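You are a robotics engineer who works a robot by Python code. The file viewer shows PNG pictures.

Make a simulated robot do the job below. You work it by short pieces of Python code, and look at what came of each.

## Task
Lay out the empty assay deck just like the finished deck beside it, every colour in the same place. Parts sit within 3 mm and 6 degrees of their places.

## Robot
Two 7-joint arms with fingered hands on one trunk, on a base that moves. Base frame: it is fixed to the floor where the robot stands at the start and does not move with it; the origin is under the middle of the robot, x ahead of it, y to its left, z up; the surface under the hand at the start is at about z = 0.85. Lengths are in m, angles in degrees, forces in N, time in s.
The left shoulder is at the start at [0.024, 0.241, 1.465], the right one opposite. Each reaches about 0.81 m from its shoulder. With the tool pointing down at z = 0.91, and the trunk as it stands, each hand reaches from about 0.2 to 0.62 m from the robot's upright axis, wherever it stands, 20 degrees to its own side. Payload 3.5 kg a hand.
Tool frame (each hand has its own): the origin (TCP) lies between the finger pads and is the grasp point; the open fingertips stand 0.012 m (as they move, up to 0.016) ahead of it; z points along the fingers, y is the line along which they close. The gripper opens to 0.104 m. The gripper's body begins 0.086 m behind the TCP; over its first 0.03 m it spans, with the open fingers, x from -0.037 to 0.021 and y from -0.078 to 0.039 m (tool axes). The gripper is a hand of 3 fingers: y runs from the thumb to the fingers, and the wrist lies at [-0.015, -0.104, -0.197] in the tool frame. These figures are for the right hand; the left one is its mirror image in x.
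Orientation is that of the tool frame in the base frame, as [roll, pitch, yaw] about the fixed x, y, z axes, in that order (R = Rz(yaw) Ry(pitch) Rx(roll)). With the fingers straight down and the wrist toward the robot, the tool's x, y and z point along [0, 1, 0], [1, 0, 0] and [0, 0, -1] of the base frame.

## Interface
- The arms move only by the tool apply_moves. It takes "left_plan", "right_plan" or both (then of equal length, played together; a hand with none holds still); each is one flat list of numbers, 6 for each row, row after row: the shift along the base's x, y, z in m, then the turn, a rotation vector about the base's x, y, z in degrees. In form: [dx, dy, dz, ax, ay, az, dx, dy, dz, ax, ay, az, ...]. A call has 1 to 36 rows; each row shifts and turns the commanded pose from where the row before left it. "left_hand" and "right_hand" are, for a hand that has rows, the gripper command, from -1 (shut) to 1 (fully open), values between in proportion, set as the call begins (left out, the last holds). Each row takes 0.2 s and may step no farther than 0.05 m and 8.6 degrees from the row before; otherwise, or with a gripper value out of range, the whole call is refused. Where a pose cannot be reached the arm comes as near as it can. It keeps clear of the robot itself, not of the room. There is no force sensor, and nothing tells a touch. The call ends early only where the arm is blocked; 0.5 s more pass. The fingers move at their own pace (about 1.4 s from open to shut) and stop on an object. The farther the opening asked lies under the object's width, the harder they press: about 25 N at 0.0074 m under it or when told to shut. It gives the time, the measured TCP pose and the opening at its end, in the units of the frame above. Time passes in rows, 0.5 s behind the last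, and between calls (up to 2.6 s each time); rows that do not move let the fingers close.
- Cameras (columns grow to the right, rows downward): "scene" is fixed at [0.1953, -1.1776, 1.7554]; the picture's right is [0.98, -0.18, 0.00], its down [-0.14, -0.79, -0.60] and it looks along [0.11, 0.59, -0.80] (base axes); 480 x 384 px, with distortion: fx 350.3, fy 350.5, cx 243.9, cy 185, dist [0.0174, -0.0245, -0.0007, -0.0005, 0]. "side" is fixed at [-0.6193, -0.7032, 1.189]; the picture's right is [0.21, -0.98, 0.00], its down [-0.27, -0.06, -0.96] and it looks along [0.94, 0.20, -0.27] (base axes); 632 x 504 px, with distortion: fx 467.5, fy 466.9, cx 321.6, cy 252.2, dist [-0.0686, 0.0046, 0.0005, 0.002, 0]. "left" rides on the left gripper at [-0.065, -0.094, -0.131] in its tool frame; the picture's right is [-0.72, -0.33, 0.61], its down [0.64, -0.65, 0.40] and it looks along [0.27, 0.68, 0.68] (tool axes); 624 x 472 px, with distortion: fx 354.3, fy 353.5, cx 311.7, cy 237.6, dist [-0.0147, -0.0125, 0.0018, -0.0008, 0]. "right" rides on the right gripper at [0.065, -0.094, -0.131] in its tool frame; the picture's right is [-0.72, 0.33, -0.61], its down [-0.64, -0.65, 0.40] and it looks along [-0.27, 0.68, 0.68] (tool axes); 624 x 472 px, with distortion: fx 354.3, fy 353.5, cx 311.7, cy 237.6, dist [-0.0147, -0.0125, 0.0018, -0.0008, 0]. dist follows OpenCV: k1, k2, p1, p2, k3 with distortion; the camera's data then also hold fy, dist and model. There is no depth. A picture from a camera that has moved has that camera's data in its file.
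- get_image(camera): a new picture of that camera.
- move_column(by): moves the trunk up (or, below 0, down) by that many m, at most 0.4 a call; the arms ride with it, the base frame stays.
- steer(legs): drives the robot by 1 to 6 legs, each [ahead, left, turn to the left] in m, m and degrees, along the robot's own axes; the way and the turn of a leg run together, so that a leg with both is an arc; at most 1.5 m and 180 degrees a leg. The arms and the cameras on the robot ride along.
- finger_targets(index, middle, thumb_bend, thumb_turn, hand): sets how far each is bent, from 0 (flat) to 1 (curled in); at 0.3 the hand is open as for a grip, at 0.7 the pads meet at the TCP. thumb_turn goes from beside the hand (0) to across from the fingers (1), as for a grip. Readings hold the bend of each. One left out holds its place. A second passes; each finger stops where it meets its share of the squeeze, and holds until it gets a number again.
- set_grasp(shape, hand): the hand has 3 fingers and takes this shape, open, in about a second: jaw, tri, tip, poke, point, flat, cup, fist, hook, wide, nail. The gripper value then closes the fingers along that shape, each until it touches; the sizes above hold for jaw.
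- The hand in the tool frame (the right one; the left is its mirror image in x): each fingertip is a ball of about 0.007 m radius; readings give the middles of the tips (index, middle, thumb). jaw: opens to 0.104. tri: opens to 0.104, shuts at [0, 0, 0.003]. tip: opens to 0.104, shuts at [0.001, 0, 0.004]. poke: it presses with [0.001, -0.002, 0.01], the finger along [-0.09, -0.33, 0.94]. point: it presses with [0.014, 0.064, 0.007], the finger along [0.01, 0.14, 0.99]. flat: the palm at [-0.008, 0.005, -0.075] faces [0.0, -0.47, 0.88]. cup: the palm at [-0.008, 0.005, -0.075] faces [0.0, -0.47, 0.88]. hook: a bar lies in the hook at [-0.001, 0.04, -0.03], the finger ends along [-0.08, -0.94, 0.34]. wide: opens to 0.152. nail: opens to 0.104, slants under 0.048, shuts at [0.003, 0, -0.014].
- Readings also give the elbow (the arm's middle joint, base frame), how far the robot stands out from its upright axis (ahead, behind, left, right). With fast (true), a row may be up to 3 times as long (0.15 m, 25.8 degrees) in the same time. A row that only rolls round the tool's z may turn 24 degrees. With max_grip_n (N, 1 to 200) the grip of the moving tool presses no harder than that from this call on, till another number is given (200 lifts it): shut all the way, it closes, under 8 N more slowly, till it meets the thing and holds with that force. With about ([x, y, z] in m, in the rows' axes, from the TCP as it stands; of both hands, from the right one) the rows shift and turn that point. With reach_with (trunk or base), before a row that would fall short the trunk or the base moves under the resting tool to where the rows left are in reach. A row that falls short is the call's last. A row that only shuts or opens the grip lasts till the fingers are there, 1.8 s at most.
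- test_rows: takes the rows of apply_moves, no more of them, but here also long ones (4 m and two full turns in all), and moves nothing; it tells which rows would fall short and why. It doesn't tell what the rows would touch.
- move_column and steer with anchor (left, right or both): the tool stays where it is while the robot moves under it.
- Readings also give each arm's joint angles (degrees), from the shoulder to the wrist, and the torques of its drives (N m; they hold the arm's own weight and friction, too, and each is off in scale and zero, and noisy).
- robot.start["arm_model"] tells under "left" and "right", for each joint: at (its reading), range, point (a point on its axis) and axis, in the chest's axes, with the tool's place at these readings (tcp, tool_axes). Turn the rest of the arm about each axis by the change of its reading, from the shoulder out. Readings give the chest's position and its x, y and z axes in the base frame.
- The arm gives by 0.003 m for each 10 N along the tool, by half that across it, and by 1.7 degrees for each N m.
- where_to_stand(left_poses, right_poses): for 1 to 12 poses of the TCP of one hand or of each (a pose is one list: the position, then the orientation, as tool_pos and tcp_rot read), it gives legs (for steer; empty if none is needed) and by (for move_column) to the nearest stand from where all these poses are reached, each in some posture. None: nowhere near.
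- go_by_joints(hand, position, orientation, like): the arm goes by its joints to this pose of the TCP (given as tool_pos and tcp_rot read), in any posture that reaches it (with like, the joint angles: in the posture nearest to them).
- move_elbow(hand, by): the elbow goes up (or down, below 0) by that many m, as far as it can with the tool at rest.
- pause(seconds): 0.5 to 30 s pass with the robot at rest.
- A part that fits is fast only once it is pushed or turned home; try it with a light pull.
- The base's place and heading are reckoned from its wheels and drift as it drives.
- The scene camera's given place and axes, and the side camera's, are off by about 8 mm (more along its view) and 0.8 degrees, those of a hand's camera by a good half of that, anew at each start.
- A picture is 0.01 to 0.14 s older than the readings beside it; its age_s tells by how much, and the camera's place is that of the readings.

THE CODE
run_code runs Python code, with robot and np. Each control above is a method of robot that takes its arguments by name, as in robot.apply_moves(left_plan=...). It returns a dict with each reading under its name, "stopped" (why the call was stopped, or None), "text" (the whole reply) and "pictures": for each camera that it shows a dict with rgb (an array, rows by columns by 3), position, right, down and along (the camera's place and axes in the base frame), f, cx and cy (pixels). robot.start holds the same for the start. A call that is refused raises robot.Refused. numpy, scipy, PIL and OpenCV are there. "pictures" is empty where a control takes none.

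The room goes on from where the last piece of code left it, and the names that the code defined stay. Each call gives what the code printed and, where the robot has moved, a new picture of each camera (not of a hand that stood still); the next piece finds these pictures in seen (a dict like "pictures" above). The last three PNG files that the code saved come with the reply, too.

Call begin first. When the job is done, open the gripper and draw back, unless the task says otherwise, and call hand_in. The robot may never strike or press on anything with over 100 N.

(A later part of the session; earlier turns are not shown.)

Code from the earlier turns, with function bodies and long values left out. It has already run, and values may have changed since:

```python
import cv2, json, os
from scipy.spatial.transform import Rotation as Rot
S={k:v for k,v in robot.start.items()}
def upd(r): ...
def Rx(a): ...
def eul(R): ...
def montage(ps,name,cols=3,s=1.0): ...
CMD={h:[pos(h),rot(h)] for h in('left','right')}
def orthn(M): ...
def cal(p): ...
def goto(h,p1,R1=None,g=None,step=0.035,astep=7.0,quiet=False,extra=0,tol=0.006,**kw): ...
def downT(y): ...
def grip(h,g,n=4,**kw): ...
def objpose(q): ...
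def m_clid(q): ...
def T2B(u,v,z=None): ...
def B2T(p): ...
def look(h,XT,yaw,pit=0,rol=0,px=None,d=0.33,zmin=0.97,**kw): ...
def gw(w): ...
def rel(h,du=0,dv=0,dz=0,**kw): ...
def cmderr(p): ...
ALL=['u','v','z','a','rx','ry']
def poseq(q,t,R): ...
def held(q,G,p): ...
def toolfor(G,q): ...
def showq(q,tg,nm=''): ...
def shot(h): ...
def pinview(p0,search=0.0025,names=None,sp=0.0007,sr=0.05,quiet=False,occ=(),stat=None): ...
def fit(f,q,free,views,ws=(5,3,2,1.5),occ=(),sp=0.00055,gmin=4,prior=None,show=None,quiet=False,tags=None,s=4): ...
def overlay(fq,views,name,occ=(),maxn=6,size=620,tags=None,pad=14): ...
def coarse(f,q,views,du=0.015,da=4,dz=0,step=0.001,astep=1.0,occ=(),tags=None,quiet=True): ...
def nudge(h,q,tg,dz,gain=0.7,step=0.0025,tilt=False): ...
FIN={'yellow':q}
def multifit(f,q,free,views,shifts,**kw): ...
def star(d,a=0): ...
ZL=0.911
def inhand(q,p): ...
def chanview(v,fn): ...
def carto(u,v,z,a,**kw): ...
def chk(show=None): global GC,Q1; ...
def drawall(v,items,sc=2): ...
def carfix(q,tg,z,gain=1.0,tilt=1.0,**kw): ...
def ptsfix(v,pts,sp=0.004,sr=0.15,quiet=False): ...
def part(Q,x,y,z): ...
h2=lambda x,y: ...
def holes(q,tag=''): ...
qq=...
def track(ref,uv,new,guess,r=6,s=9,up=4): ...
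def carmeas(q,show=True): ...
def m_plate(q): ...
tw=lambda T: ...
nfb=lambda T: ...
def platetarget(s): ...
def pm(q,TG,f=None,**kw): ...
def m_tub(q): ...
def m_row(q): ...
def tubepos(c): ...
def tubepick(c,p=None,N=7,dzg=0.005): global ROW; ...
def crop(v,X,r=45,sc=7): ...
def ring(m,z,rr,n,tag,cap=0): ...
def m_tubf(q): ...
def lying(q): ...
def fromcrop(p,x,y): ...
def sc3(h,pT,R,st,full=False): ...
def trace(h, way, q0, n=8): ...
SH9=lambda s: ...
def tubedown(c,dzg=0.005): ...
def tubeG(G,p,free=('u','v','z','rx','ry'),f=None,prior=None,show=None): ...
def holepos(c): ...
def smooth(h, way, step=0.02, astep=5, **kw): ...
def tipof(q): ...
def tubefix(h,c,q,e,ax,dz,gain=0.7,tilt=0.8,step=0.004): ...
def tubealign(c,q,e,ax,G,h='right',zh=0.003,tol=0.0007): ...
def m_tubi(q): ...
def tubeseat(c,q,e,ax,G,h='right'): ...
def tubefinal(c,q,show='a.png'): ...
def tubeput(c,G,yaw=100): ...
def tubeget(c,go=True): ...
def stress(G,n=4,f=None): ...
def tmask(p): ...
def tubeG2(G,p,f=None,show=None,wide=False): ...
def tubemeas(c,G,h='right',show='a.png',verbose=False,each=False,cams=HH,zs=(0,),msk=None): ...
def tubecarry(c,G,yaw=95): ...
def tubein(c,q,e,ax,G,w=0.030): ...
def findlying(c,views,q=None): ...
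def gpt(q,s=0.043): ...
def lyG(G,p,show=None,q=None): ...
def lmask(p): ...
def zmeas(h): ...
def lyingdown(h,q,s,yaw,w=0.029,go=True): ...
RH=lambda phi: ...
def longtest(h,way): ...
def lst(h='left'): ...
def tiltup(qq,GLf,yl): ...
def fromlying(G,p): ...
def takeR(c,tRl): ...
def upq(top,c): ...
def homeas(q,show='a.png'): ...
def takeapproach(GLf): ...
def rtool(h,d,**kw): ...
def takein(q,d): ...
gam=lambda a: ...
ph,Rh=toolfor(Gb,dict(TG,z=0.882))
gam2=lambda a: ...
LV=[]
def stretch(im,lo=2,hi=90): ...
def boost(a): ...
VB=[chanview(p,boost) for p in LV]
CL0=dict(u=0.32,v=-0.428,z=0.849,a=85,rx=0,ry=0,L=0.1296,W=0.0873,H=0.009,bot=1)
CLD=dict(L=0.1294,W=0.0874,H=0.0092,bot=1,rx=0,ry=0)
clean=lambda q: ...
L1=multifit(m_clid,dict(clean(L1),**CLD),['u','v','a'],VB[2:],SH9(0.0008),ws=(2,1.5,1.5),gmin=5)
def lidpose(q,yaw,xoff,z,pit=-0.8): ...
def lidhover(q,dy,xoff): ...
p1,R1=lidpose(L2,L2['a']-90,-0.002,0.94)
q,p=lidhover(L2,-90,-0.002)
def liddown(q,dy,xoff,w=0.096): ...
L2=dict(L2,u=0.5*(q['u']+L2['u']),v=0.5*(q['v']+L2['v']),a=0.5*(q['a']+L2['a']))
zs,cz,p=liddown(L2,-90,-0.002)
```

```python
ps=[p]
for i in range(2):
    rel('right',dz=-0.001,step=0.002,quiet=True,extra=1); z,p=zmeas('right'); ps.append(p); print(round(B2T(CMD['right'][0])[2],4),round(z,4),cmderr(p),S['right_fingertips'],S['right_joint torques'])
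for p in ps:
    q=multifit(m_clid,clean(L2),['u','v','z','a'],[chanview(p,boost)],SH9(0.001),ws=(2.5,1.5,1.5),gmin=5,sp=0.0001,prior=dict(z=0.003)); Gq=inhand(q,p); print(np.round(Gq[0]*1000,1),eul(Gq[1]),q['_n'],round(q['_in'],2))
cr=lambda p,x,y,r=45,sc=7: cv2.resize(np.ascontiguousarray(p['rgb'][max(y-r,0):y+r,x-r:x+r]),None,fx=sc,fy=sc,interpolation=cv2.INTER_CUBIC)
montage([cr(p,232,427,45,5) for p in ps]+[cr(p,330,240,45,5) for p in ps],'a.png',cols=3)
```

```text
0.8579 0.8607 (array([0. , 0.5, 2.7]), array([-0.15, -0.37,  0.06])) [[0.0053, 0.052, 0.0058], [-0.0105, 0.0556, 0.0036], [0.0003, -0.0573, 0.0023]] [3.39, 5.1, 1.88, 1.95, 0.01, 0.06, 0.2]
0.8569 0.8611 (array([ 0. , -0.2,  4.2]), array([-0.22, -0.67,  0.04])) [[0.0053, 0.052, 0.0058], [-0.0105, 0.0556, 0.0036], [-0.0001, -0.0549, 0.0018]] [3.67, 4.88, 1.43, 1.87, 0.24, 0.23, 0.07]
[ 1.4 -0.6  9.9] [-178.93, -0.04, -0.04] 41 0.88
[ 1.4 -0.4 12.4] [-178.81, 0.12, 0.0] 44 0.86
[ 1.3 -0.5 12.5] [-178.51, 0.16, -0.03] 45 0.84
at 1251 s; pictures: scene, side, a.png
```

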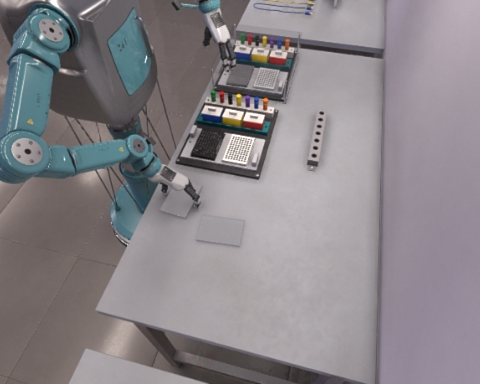

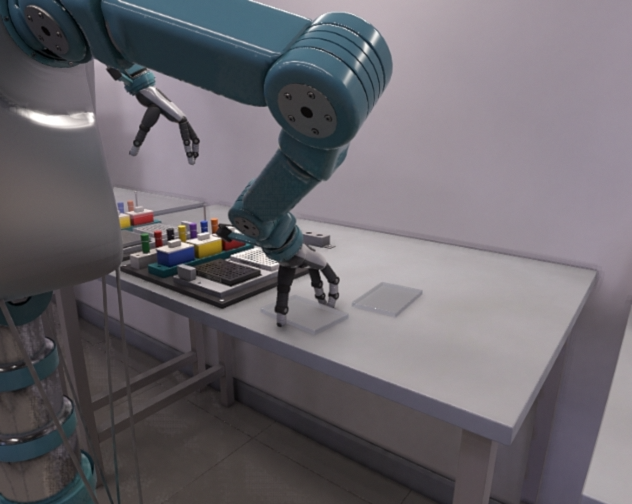

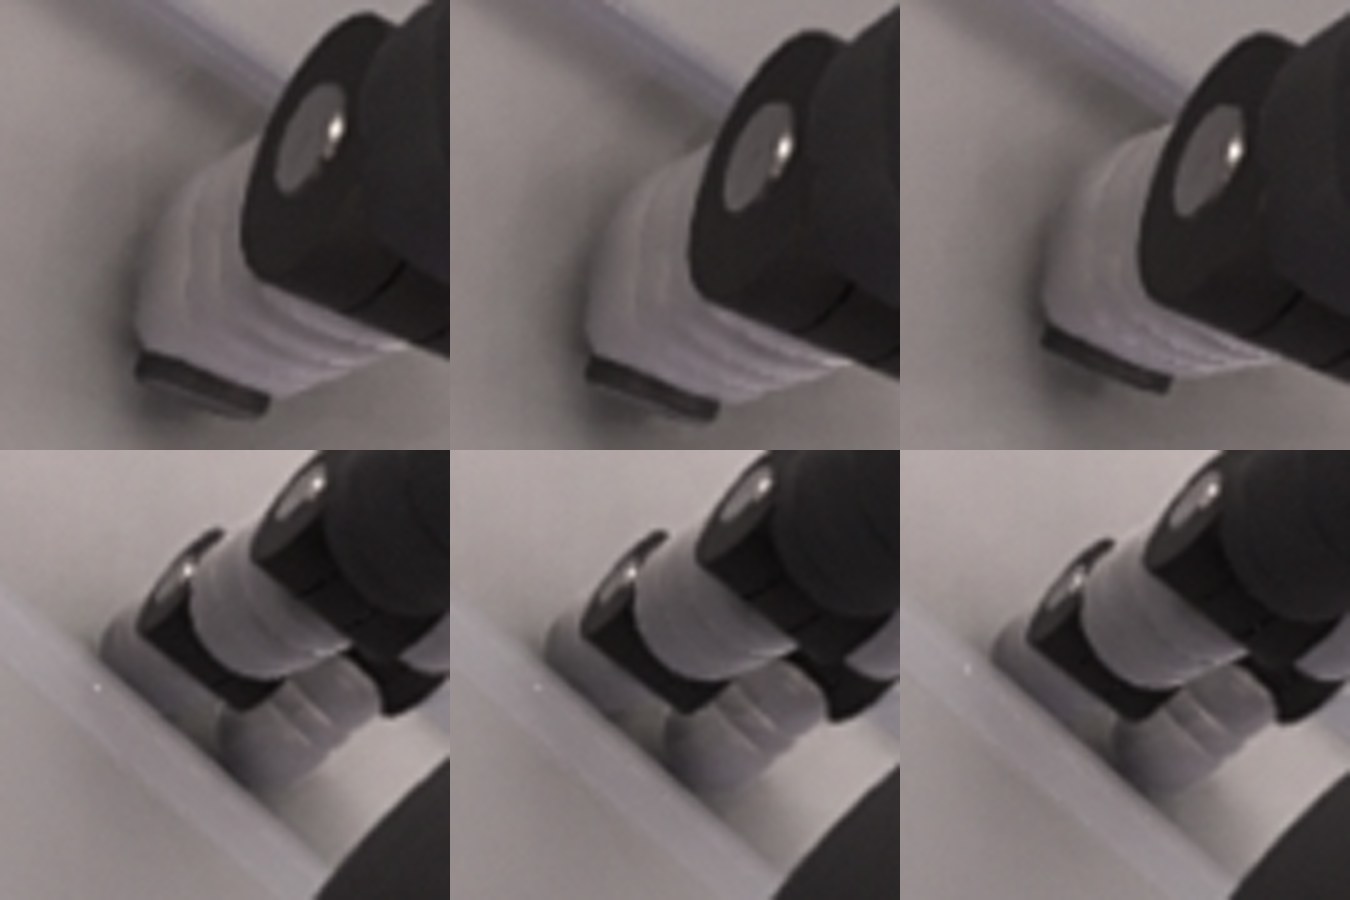

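```python
rel('right',dz=0.0040,step=0.002,quiet=True,extra=1); z,p=zmeas('right'); print(round(B2T(CMD['right'][0])[2],4),round(z,4),cmderr(p))
pa=p
grip('right',gw(0.081),6,max_grip_n=10); z,pb=zmeas('right'); print(round(z,4),cmderr(pb),S['right_fingertips'],S['right_grip_width'])
rel('right',dz=0.004,step=0.002,quiet=True,extra=2); z,pc=zmeas('right'); print(round(z,4),S['right_fingertips'],S['right_grip_width'])
def lidG(G,p,show=None,wide=False):
    sh=[dict(s,z=z) for s in SH9(0.001) for z in((-0.002,0,0.002) if wide else (0,))]
    v=chanview(p,boost); q=multifit(m_clid,held(clean(L2),G,p),ALL,[v],sh,ws=(2.5,1.5,1.5),gmin=5,sp=0.0001,prior=dict(rx=2,ry=2,a=1.5,u=0.002,v=0.002,z=0.0015),show=show)
    G=inhand(q,p); print('G',np.round(G[0]*1000,1),eul(G[1]),q['_n'],round(q['_in'],2),'z',round(q['z'],4)); return G
Gl=inhand(clean(L2),pa); Gl=lidG(Gl,pb); Gl=lidG(Gl,pc,'a.png',wide=True)
montage([pa,pb,pc],'b.png',cols=3)
```

```text
0.8609 0.8615 (array([-0.4,  0.3,  0.7]), array([ 0.05, -0.09,  0.12]))
0.8618 (array([ 0.1, -0.3,  0.8]), array([0.1 , 0.03, 0.08])) [[0.0061, 0.0508, 0.0044], [-0.0106, 0.0509, 0.0047], [0.0002, -0.0478, 0.0043]] 0.09
0.8639 [[0.0061, 0.0508, 0.0044], [-0.0106, 0.0509, 0.0047], [0.001, -0.0489, 0.0038]] 0.0897
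G [ 1.5 -1.2 13. ] [-179.16, 0.57, -0.04] 47 0.87 z 0.8486
G [ 1.5 -3.3 14.3] [-175.96, 3.63, -1.39] 45 0.87 z 0.8497
at 1254 s; pictures: scene, right, side, a.png, b.png
```

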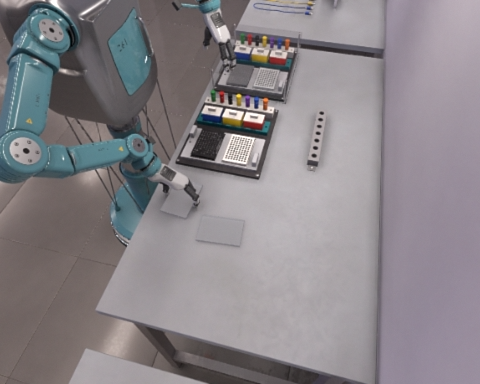

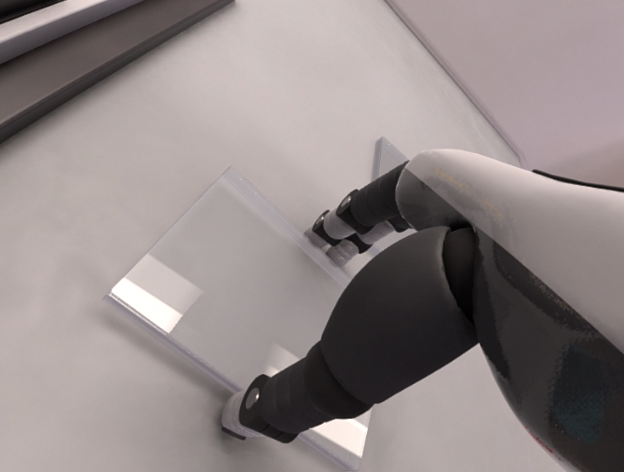

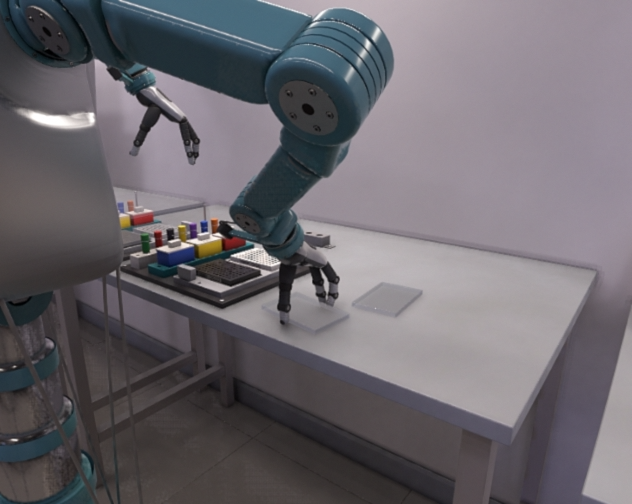

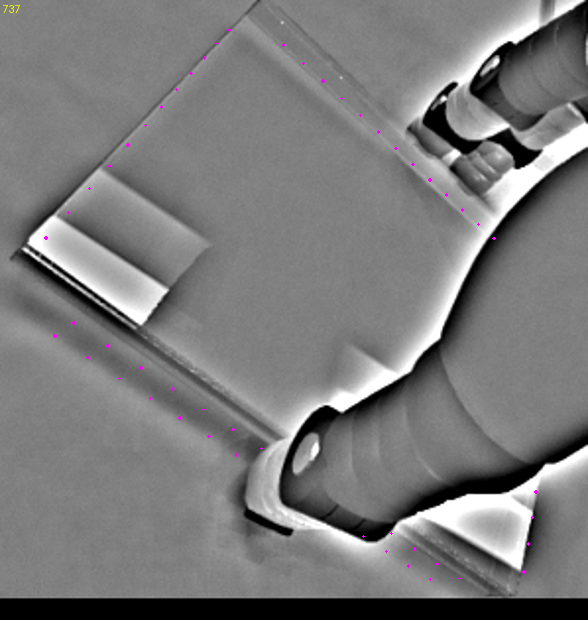

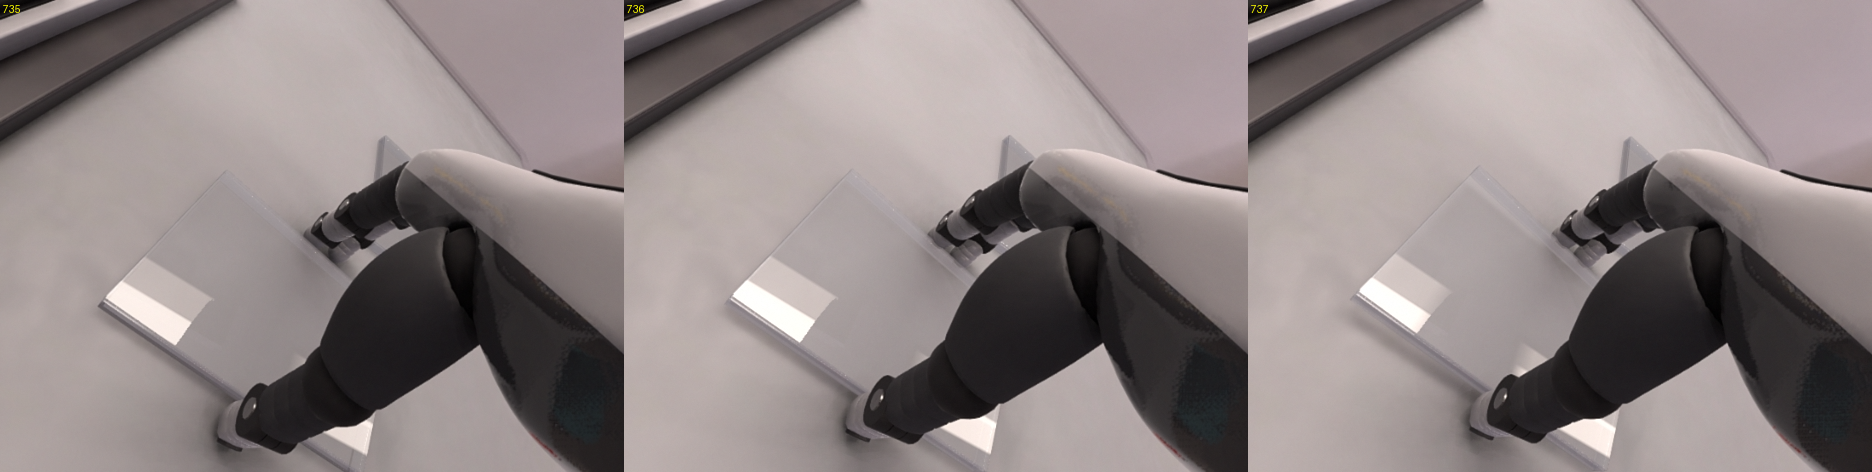

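```python
def boost2(a):
    g=a.mean(2); return np.clip((cv2.GaussianBlur(g,(0,0),0.5)-cv2.GaussianBlur(g,(0,0),2.5))*6+128,0,255)
def lidG(G,p,show=None,rys=(0,),zs=(0,),ch=boost2,d=0.001):
    sh=[dict(s,z=z,ry=r) for s in star(d) for z in zs for r in rys]
    v=chanview(p,ch); q=multifit(m_clid,held(clean(L2),G,p),ALL,[v],sh,ws=(2.5,1.5,1.5),gmin=8,sp=0.0001,prior=dict(rx=1.5,ry=2,a=1.0,u=0.002,v=0.002,z=0.001),show=show)
    G=inhand(q,p); print('G',np.round(G[0]*1000,1),eul(G[1]),q['_n'],round(q['_in'],2),'z',round(q['z'],4),'rx,ry',round(q['rx'],1),round(q['ry'],1)); return G
Gl0=lidG(inhand(clean(L2),pa),pb)
p=shot('right'); Gl=lidG(Gl0,p,'a.png',rys=(-4,-2,0,2,4),zs=(-0.001,0.001))
big=lambda p: cv2.resize(np.ascontiguousarray(chanview(p,boost)['rgb'][150:472,80:400]),None,fx=2.5,fy=2.5,interpolation=cv2.INTER_CUBIC)
montage([big(pb),big(p)],'b.png',cols=2)
```

```text
G [ 1.4 -0.  13.8] [-178.92, 0.04, 0.09] 34 1.0 z 0.8479 rx,ry 0.3 -0.1
G [ 1.9  2.1 13.3] [179.77, 1.97, 0.32] 37 0.95 z 0.8507 rx,ry -1.0 -2.0
at 1254 s; pictures: a.png, b.png
```

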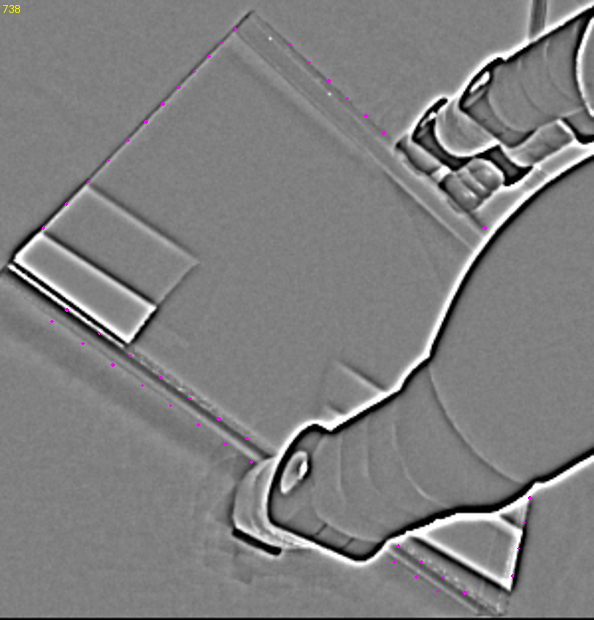

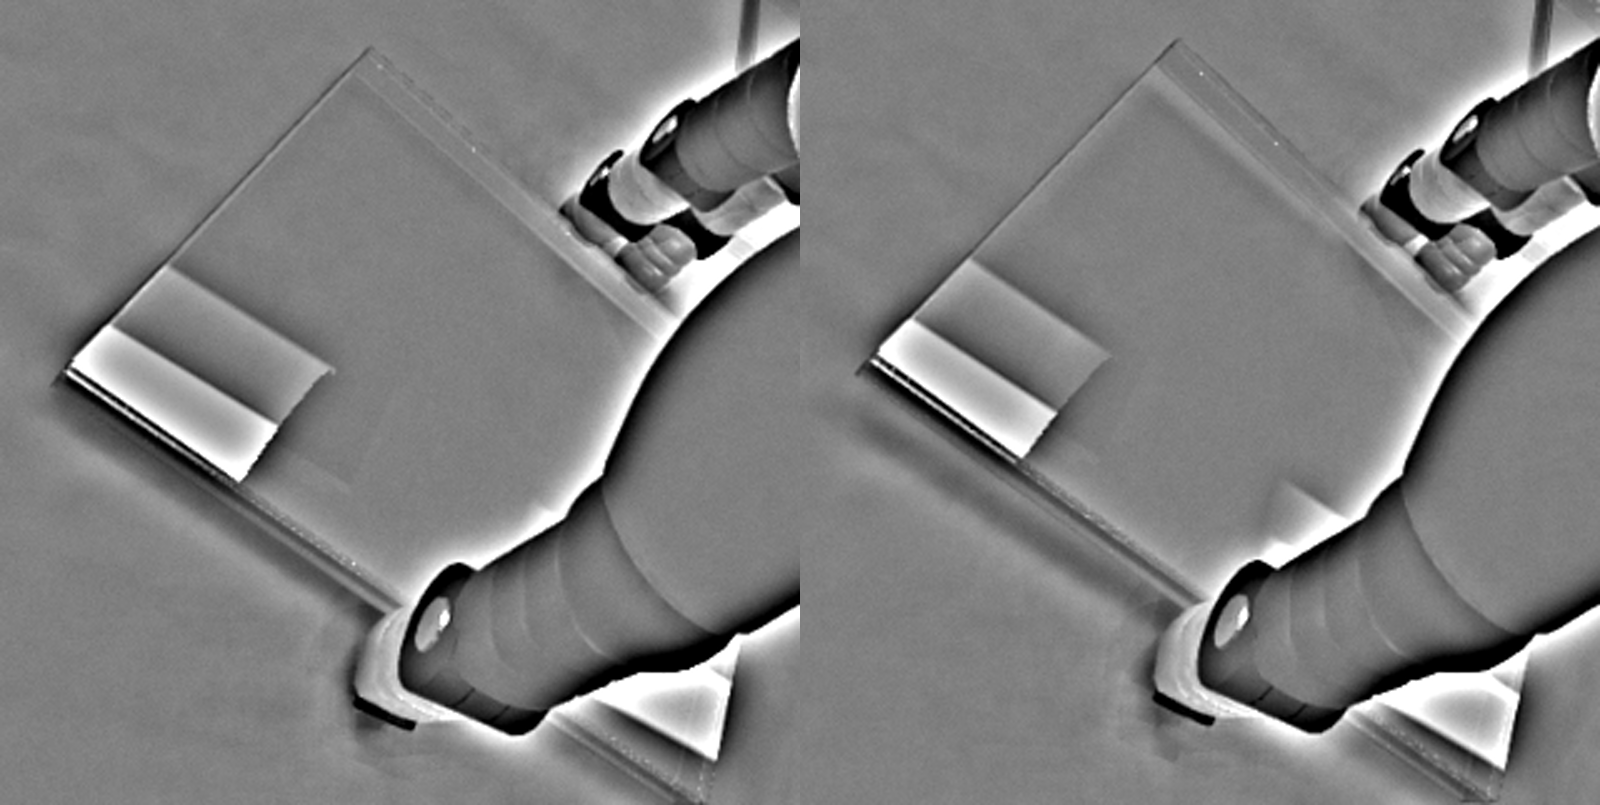

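```python
ps=[]
for i in range(2):
    rel('right',dz=0.003,step=0.002,quiet=True,extra=2); z,p=zmeas('right'); ps.append(p); print(round(z,4),S['right_fingertips'],S['right_grip_width'],S['right_bend'])
    Gl=lidG(Gl,p,'a.png',rys=(-3,-1.5,0,1.5),zs=(-0.001,0.001))
upd(robot.pause(seconds=4)); p=shot('right'); ps.append(p); Gl=lidG(Gl,p,'a.png',rys=(-1.5,0,1.5),zs=(-0.001,0.001))
montage([cv2.resize(big(p),None,fx=0.75,fy=0.75) for p in ps],'b.png',cols=3)
```

```text
0.8679 [[0.0051, 0.0494, 0.0053], [-0.0109, 0.0503, 0.0042], [0.0005, -0.0491, 0.004]] 0.0908 [0.35, 0.37, 0.37, 0.98]
G [ 1.9  2.6 13.9] [-178.91, 0.62, -0.26] 37 0.95 z 0.8543 rx,ry 0.2 -0.6
0.8705 [[0.0051, 0.0494, 0.0053], [-0.0109, 0.0503, 0.0042], [0.0005, -0.0491, 0.004]] 0.0908 [0.35, 0.37, 0.37, 0.98]
G [ 1.7  1.5 13.5] [-178.0, -1.1, -0.37] 42 0.98 z 0.8565 rx,ry 1.1 1.0
G [ 1.9  1.3 13.2] [-177.55, -0.87, -0.17] 43 0.98 z 0.8566 rx,ry 1.6 0.8
at 1260 s; pictures: scene, right, side, a.png, b.png
```

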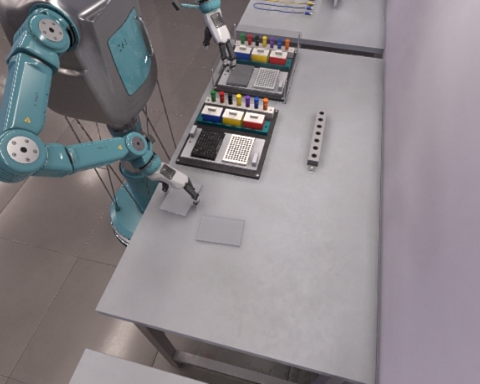

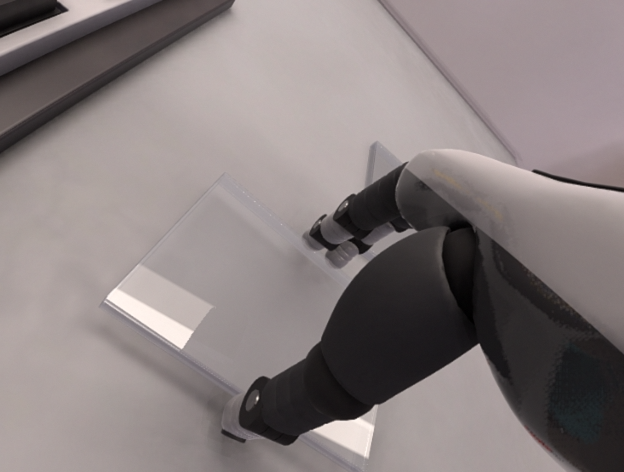

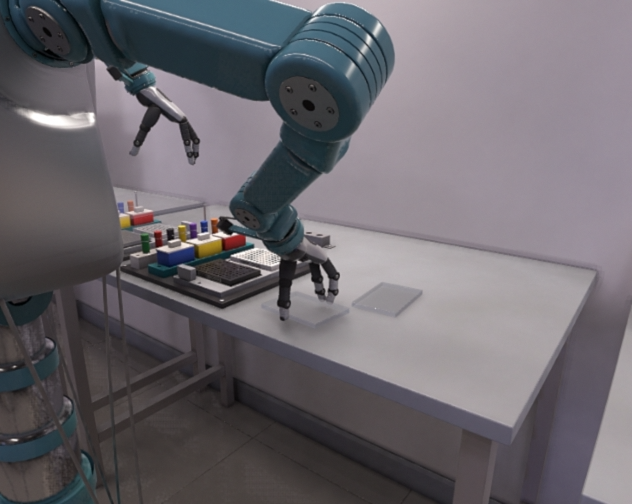

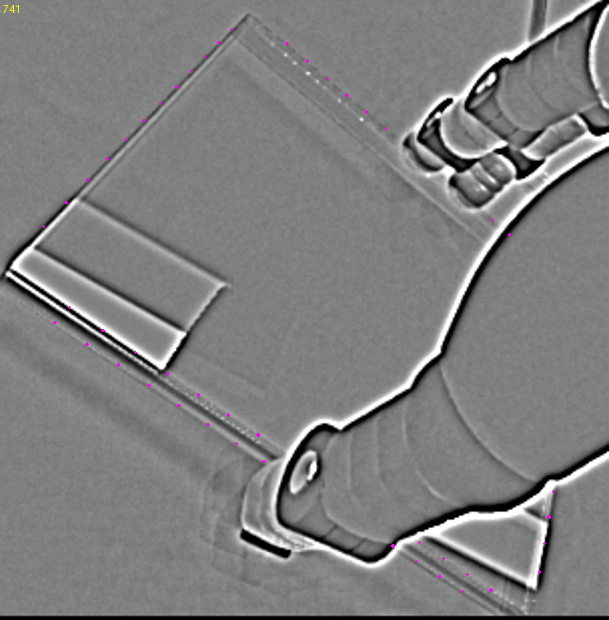

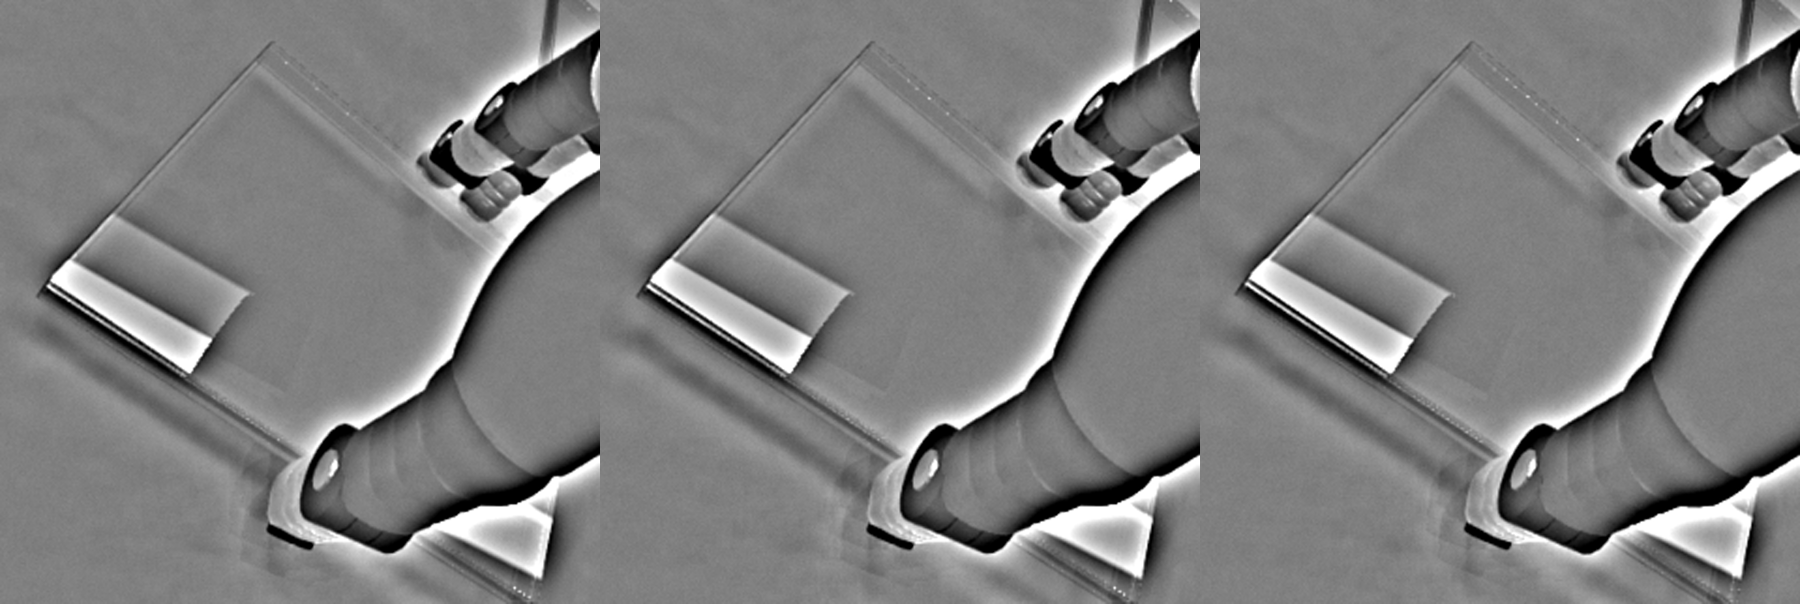

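```python
smooth('right',[(T2B(0.325,-0.415,0.882),downT(-3)*Rx(-0.8)),(T2B(0.338,-0.385,0.886),downT(0)*Rx(-0.8))],step=0.008,astep=2)
pL=look('left',(0.34,-0.36,0.87),-40,22,0,px=(470,170),d=0.44,zmin=1.02); lst()
pR=shot('right')
q0=held(clean(L2),Gl,pR)
def boost3(a):
    g=a.mean(2); return np.clip((g-cv2.GaussianBlur(g,(0,0),10))*4+128,0,255)
Vs=[pinview(pL),pinview(pR)]
sh=[dict(s,z=z,ry=r) for s in star(0.001) for z in(-0.001,0.001) for r in(-1,0,1)]
q=multifit(m_clid,q0,ALL,[chanview(v,boost3) for v in Vs],sh,ws=(2.5,1.5,1.5),gmin=6,sp=0.0003,prior=dict(rx=1.5,ry=2,a=1.0,u=0.002,v=0.002,z=0.0015),show='a.png')
print({k:round(q[k],4) for k in ALL},q['_n'],q['_in'],np.round(q['_e']*1000,1)); print({k:round(q0[k],4) for k in ALL})
```

```text
right at [ 0.3374 -0.3858  0.8861] w 0.0901
left [ 0.37  -0.21   1.135] wrist [ 0.362 -0.185  1.356] elbow [0.278 0.083 1.38 ] [108.4, -5.8, -98.4, 77.9, 97.1, -72.2, 40.3]
pin left [ 0.72 -0.05  0.29  0.02  0.02  0.05] eFR:0.5 eNR:0.9 edges 647 0.23
pin right [-0.2   0.74 -1.28 -0.11 -0.02  0.03]  edges 155 0.22
{'u': np.float64(0.3381), 'v': np.float64(-0.3836), 'z': np.float64(0.8708), 'a': np.float64(90.1104), 'rx': np.float64(1.2172), 'ry': np.float64(0.1108)} 78 0.8589743589743589 [[ 0.2 -0.2  0.1]
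 [-0.2  0.2 -0.1]]
{'u': np.float64(0.3393), 'v': np.float64(-0.3833), 'z': np.float64(0.872), 'a': np.float64(89.8925), 'rx': np.float64(1.7402), 'ry': np.float64(0.8624)}
at 1264 s; pictures: scene, right, left, side, a.png
```

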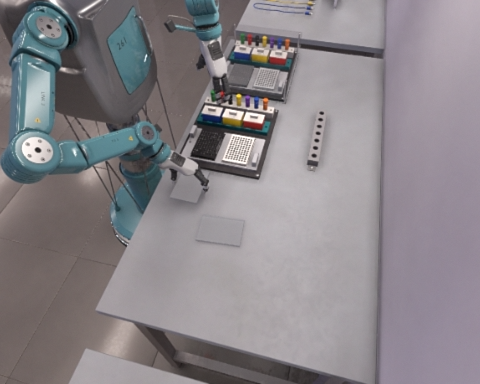

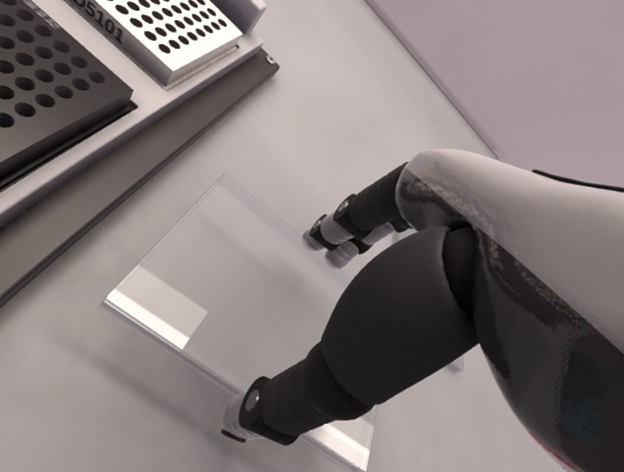

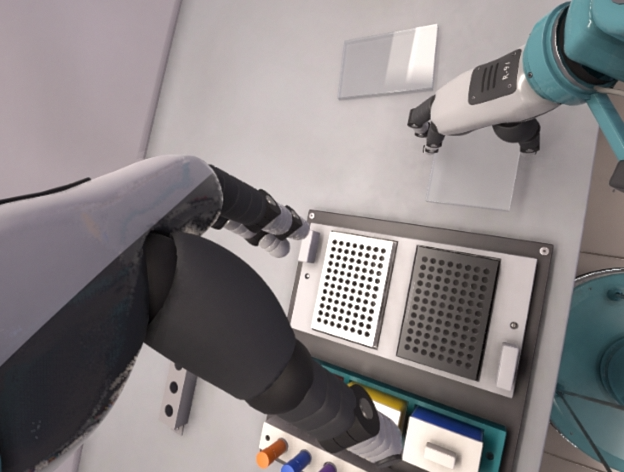

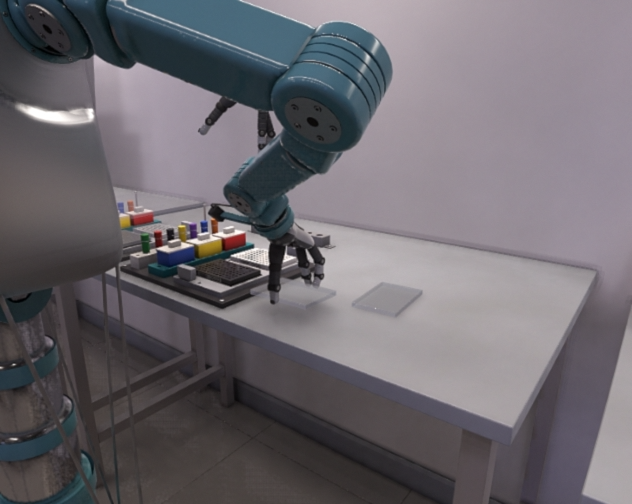

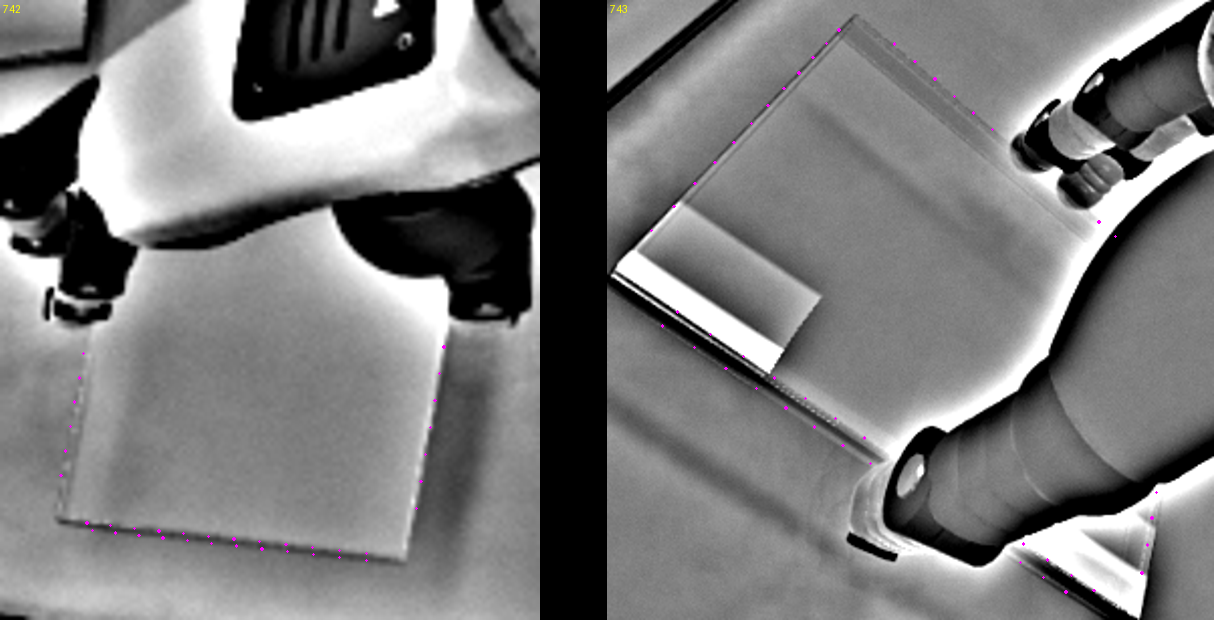

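```python
def camR(v): return Rot.from_matrix(np.array([v['right'],v['down'],v['along']]).T)
def tocam(q,v,e=0):
    t,R=objpose(q); Rc=camR(v); return Rc.inv().apply(t-(v['position']+e)),Rc.inv()*R
def fromcam(q,Gc,v):
    Rc=camR(v); return poseq(clean(q),v['position']+Rc.apply(Gc[0]),Rc*Gc[1])
Gc=tocam(q,Vs[1],q['_e'][1]); LQ=clean(q); REF=pR
qq=fromcam(LQ,Gc,cal(pR)); Gl=inhand(qq,pR); print(np.round(Gl[0]*1000,1),eul(Gl[1]))
pl1=look('left',(0.36,-0.19,0.87),-35,10,0,px=(460,190),d=0.42,zmin=1.04); lst()
ZL=0.8756
TL=dict(LQ,u=FIN['black']['u'],v=FIN['black']['v'],a=FIN['black']['a'],z=ZL,rx=0,ry=0)
ph,Rh=toolfor(Gl,dict(TL,z=0.8925)); print(B2T(ph),eul(Rh))
smooth('right',[(T2B(0.338,-0.38,B2T(ph)[2]),Rh),(ph,Rh)],step=0.012,astep=2); lst('right')
def lidmeas(Gc,TL,show='a.png',refit=True):
    pL,pR=shot('left'),shot('right'); V=[pinview(p,quiet=True) for p in(pL,pR)]
    q0=fromcam(LQ,Gc,V[1]); showq(q0,TL,'by G'); print('   cmd',cmderr(pR),S['right_grip_width'])
    if show: overlay([(m_clid,q0)],V,show,size=700)
    return q0,V
q,V=lidmeas(Gc,TL)
```

```text
Traceback (most recent call last):
  File "code238", line 7, in <module>
    qq=fromcam(LQ,Gc,cal(pR)); Gl=inhand(qq,pR); print(np.round(Gl[0]*1000,1),eul(Gl[1]))
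                     ~~~^^^^
  File "code14", line 4, in cal
    def cal(p): return moved(p,*CAL[p['cam']]) if p['cam'] in CAL and not p.get('fixed') else p
                       ~~~~~^^^^^^^^^^^^^^^^^^
  File "code9", line 23, in moved
    q=dict(p); Rc=camR(p); U,_,Vt=np.linalg.svd(Rc); Rc=U@Vt
                                  ~~~~~~~~~~~~~^^^^
numpy.linalg.LinAlgError: 0-dimensional array given. Array must be at least two-dimensional
at 1264 s; pictures: none, as the robot has not moved
```

```python
def camR(p): return np.stack([p['right'],p['down'],p['along']],1)
def camRot(v): return Rot.from_matrix(orthn(camR(v)))
def tocam(q,v,e=0):
    t,R=objpose(q); Rc=camRot(v); return Rc.inv().apply(t-(v['position']+e)),Rc.inv()*R
def fromcam(q,Gc,v):
    Rc=camRot(v); return poseq(clean(q),v['position']+Rc.apply(Gc[0]),Rc*Gc[1])
Gc=tocam(q,Vs[1],q['_e'][1]); LQ=clean(q); REF=pR
qq=fromcam(LQ,Gc,cal(pR)); Gl=inhand(qq,pR); print(np.round(Gl[0]*1000,1),eul(Gl[1]))
pl1=look('left',(0.36,-0.19,0.87),-35,10,0,px=(460,190),d=0.42,zmin=1.04); lst()
ZL=0.8756
TL=dict(LQ,u=FIN['black']['u'],v=FIN['black']['v'],a=FIN['black']['a'],z=ZL,rx=0,ry=0)
ph,Rh=toolfor(Gl,dict(TL,z=0.8925)); print(B2T(ph),eul(Rh))
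smooth('right',[(T2B(0.338,-0.38,B2T(ph)[2]),Rh),(ph,Rh)],step=0.012,astep=2); lst('right')
def lidmeas(Gc,TL,show='a.png'):
    pL,pR=shot('left'),shot('right'); V=[pinview(p,quiet=True) for p in(pL,pR)]
    q0=fromcam(LQ,Gc,V[1]); showq(q0,TL,'by G'); print('   cmd',cmderr(pR),S['right_grip_width'])
    if show: overlay([(m_clid,q0)],V,show,size=700)
    return q0,V
q,V=lidmeas(Gc,TL)
```

```text
[ 1.6  2.  14.7] [-178.16, -0.11, -0.44]
left [ 0.334 -0.036  1.101] wrist [0.287 0.015 1.313] elbow [0.238 0.288 1.356] [106.3, 34.8, -101.7, 125.8, 73.1, -64.7, 58.4]
[ 0.33498449 -0.20413614  0.90713534] [178.16, -0.12, 65.76]
right at [ 0.3341 -0.2043  0.9085] w 0.0902
right [ 0.334 -0.204  0.908] wrist [ 0.224 -0.219  1.102] elbow [ 0.204 -0.498  1.119] [46.9, 35.7, -86.8, 124.2, 6.6, -91.1, 90.6]
by G off mm: du -0.82 dv -0.30 dz 17.48  da -0.10 rx 0.03 ry -0.13
   cmd (array([-0.9, -0.3,  1.3]), array([ 0.13,  0.06, -0.08])) 0.0902
at 1270 s; pictures: scene, right, left, side, a.png
```

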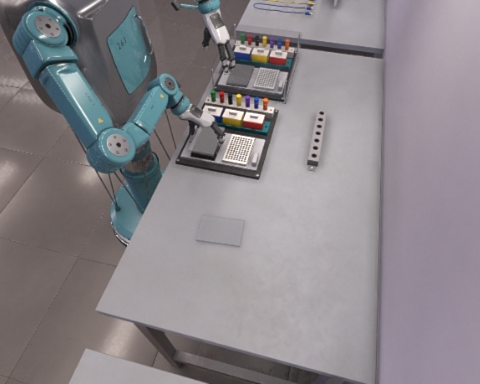

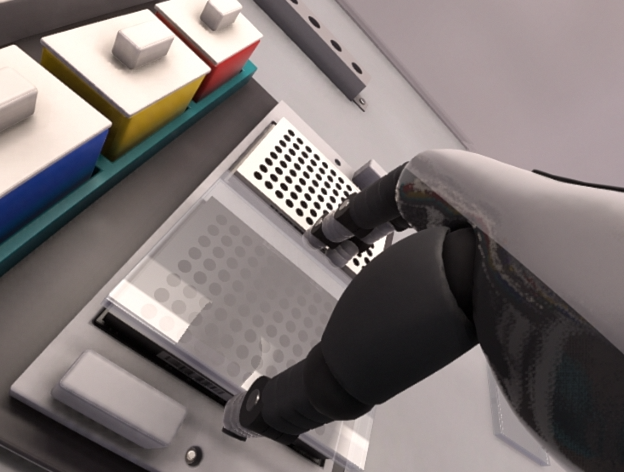

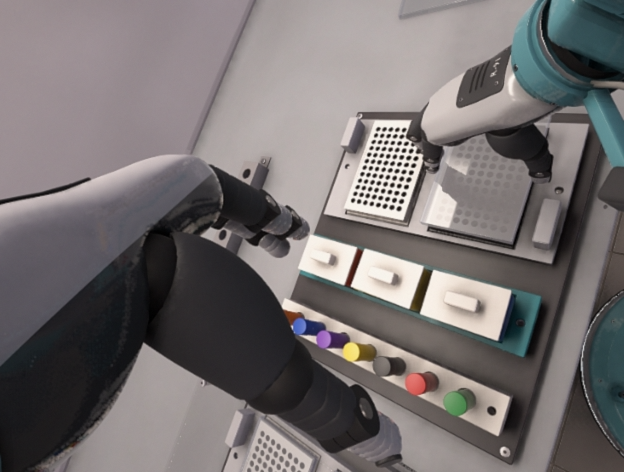

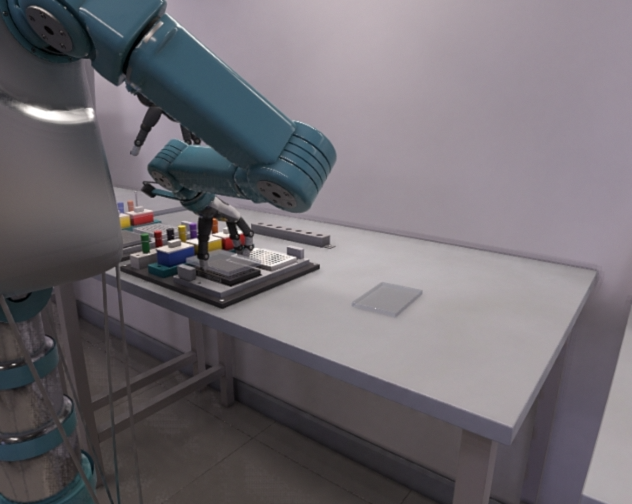

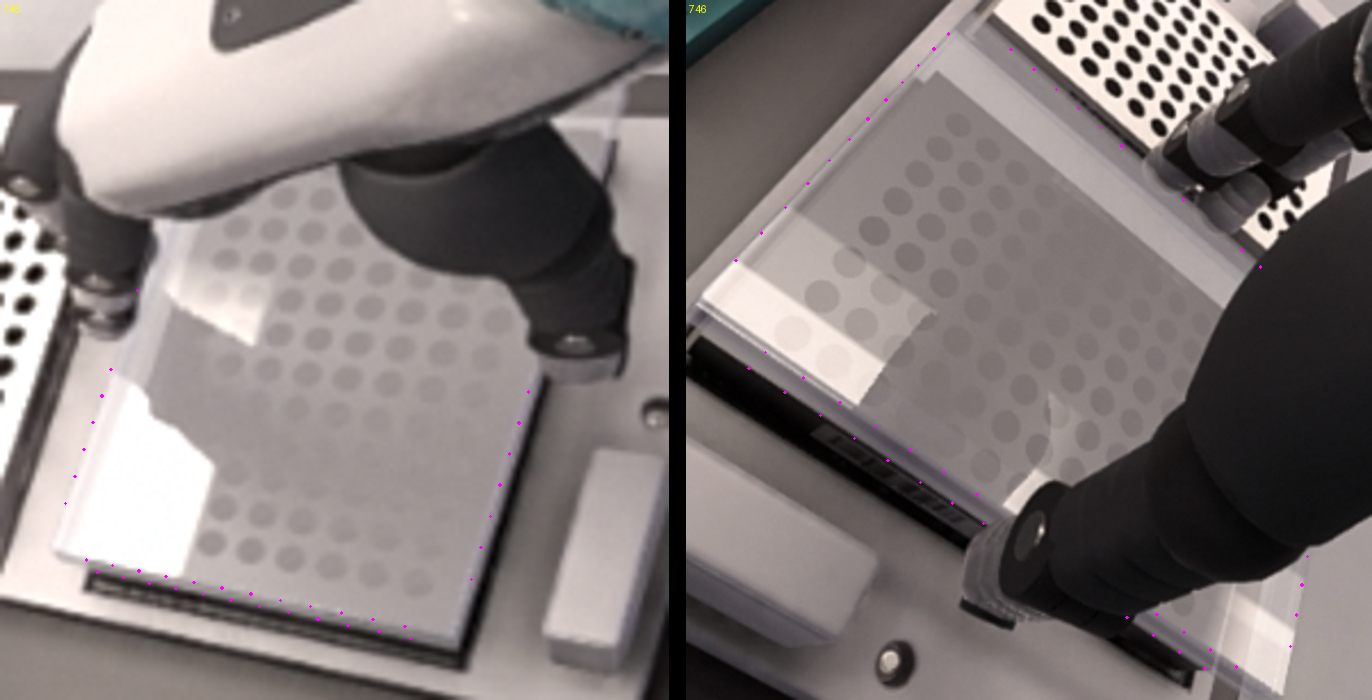

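```python
def lidfit(Gc,TL,show='a.png',each=True,ch=None):
    pL,pR=shot('left'),shot('right'); V=[pinview(p,quiet=True) for p in(pL,pR)]
    q0=fromcam(LQ,Gc,V[1]); showq(q0,TL,'by G'); VV=[chanview(v,ch) for v in V] if ch else V
    kw=dict(ws=(2,1.5,1.5),gmin=3,sp=0.0003,prior=dict(rx=0.8,ry=0.8,a=0.6,u=0.0015,v=0.0015,z=0.001))
    if each:
        for v in VV: qq=multifit(m_clid,q0,['u','v','a'],[v],star(0.001),**kw); showq(qq,TL,'   %s n%d %.2f'%(v['cam'],qq['_n'],qq['_in']))
    q=multifit(m_clid,q0,ALL,VV,star(0.001),**kw); showq(q,TL,'fit n%d %.2f'%(q['_n'],q['_in'])); print('   cmd',cmderr(pR),S['right_grip_width'])
    if show: overlay([(m_clid,q)],[dict(v,position=v['position']+q['_e'][k]) for k,v in enumerate(V)],show,size=760)
    return q,q0,V
q=nudge('right',q,TL,-0.0062,gain=0.6)
q,q0,V=lidfit(Gc,TL); lst('right')
```

```text
by G off mm: du -0.42 dv -0.58 dz 10.41  da -0.05 rx 0.04 ry -0.13
   left n38 1.00 off mm: du -2.37 dv -1.24 dz 10.41  da -0.80 rx 0.04 ry -0.13
   right n39 0.87 off mm: du -1.54 dv -0.26 dz 10.41  da 0.33 rx 0.04 ry -0.13
fit n79 0.87 off mm: du 0.64 dv -0.11 dz 8.89  da -0.62 rx -0.02 ry 1.04
   cmd (array([ 0.2, -0.1,  0.6]), array([ 0.12,  0.07, -0.01])) 0.0889
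right [ 0.334 -0.204  0.901] wrist [ 0.224 -0.218  1.095] elbow [ 0.202 -0.498  1.117] [46.3, 35.7, -87.1, 123.3, 5.8, -90.2, 90.7]
at 1271 s; pictures: scene, right, side, a.png
```

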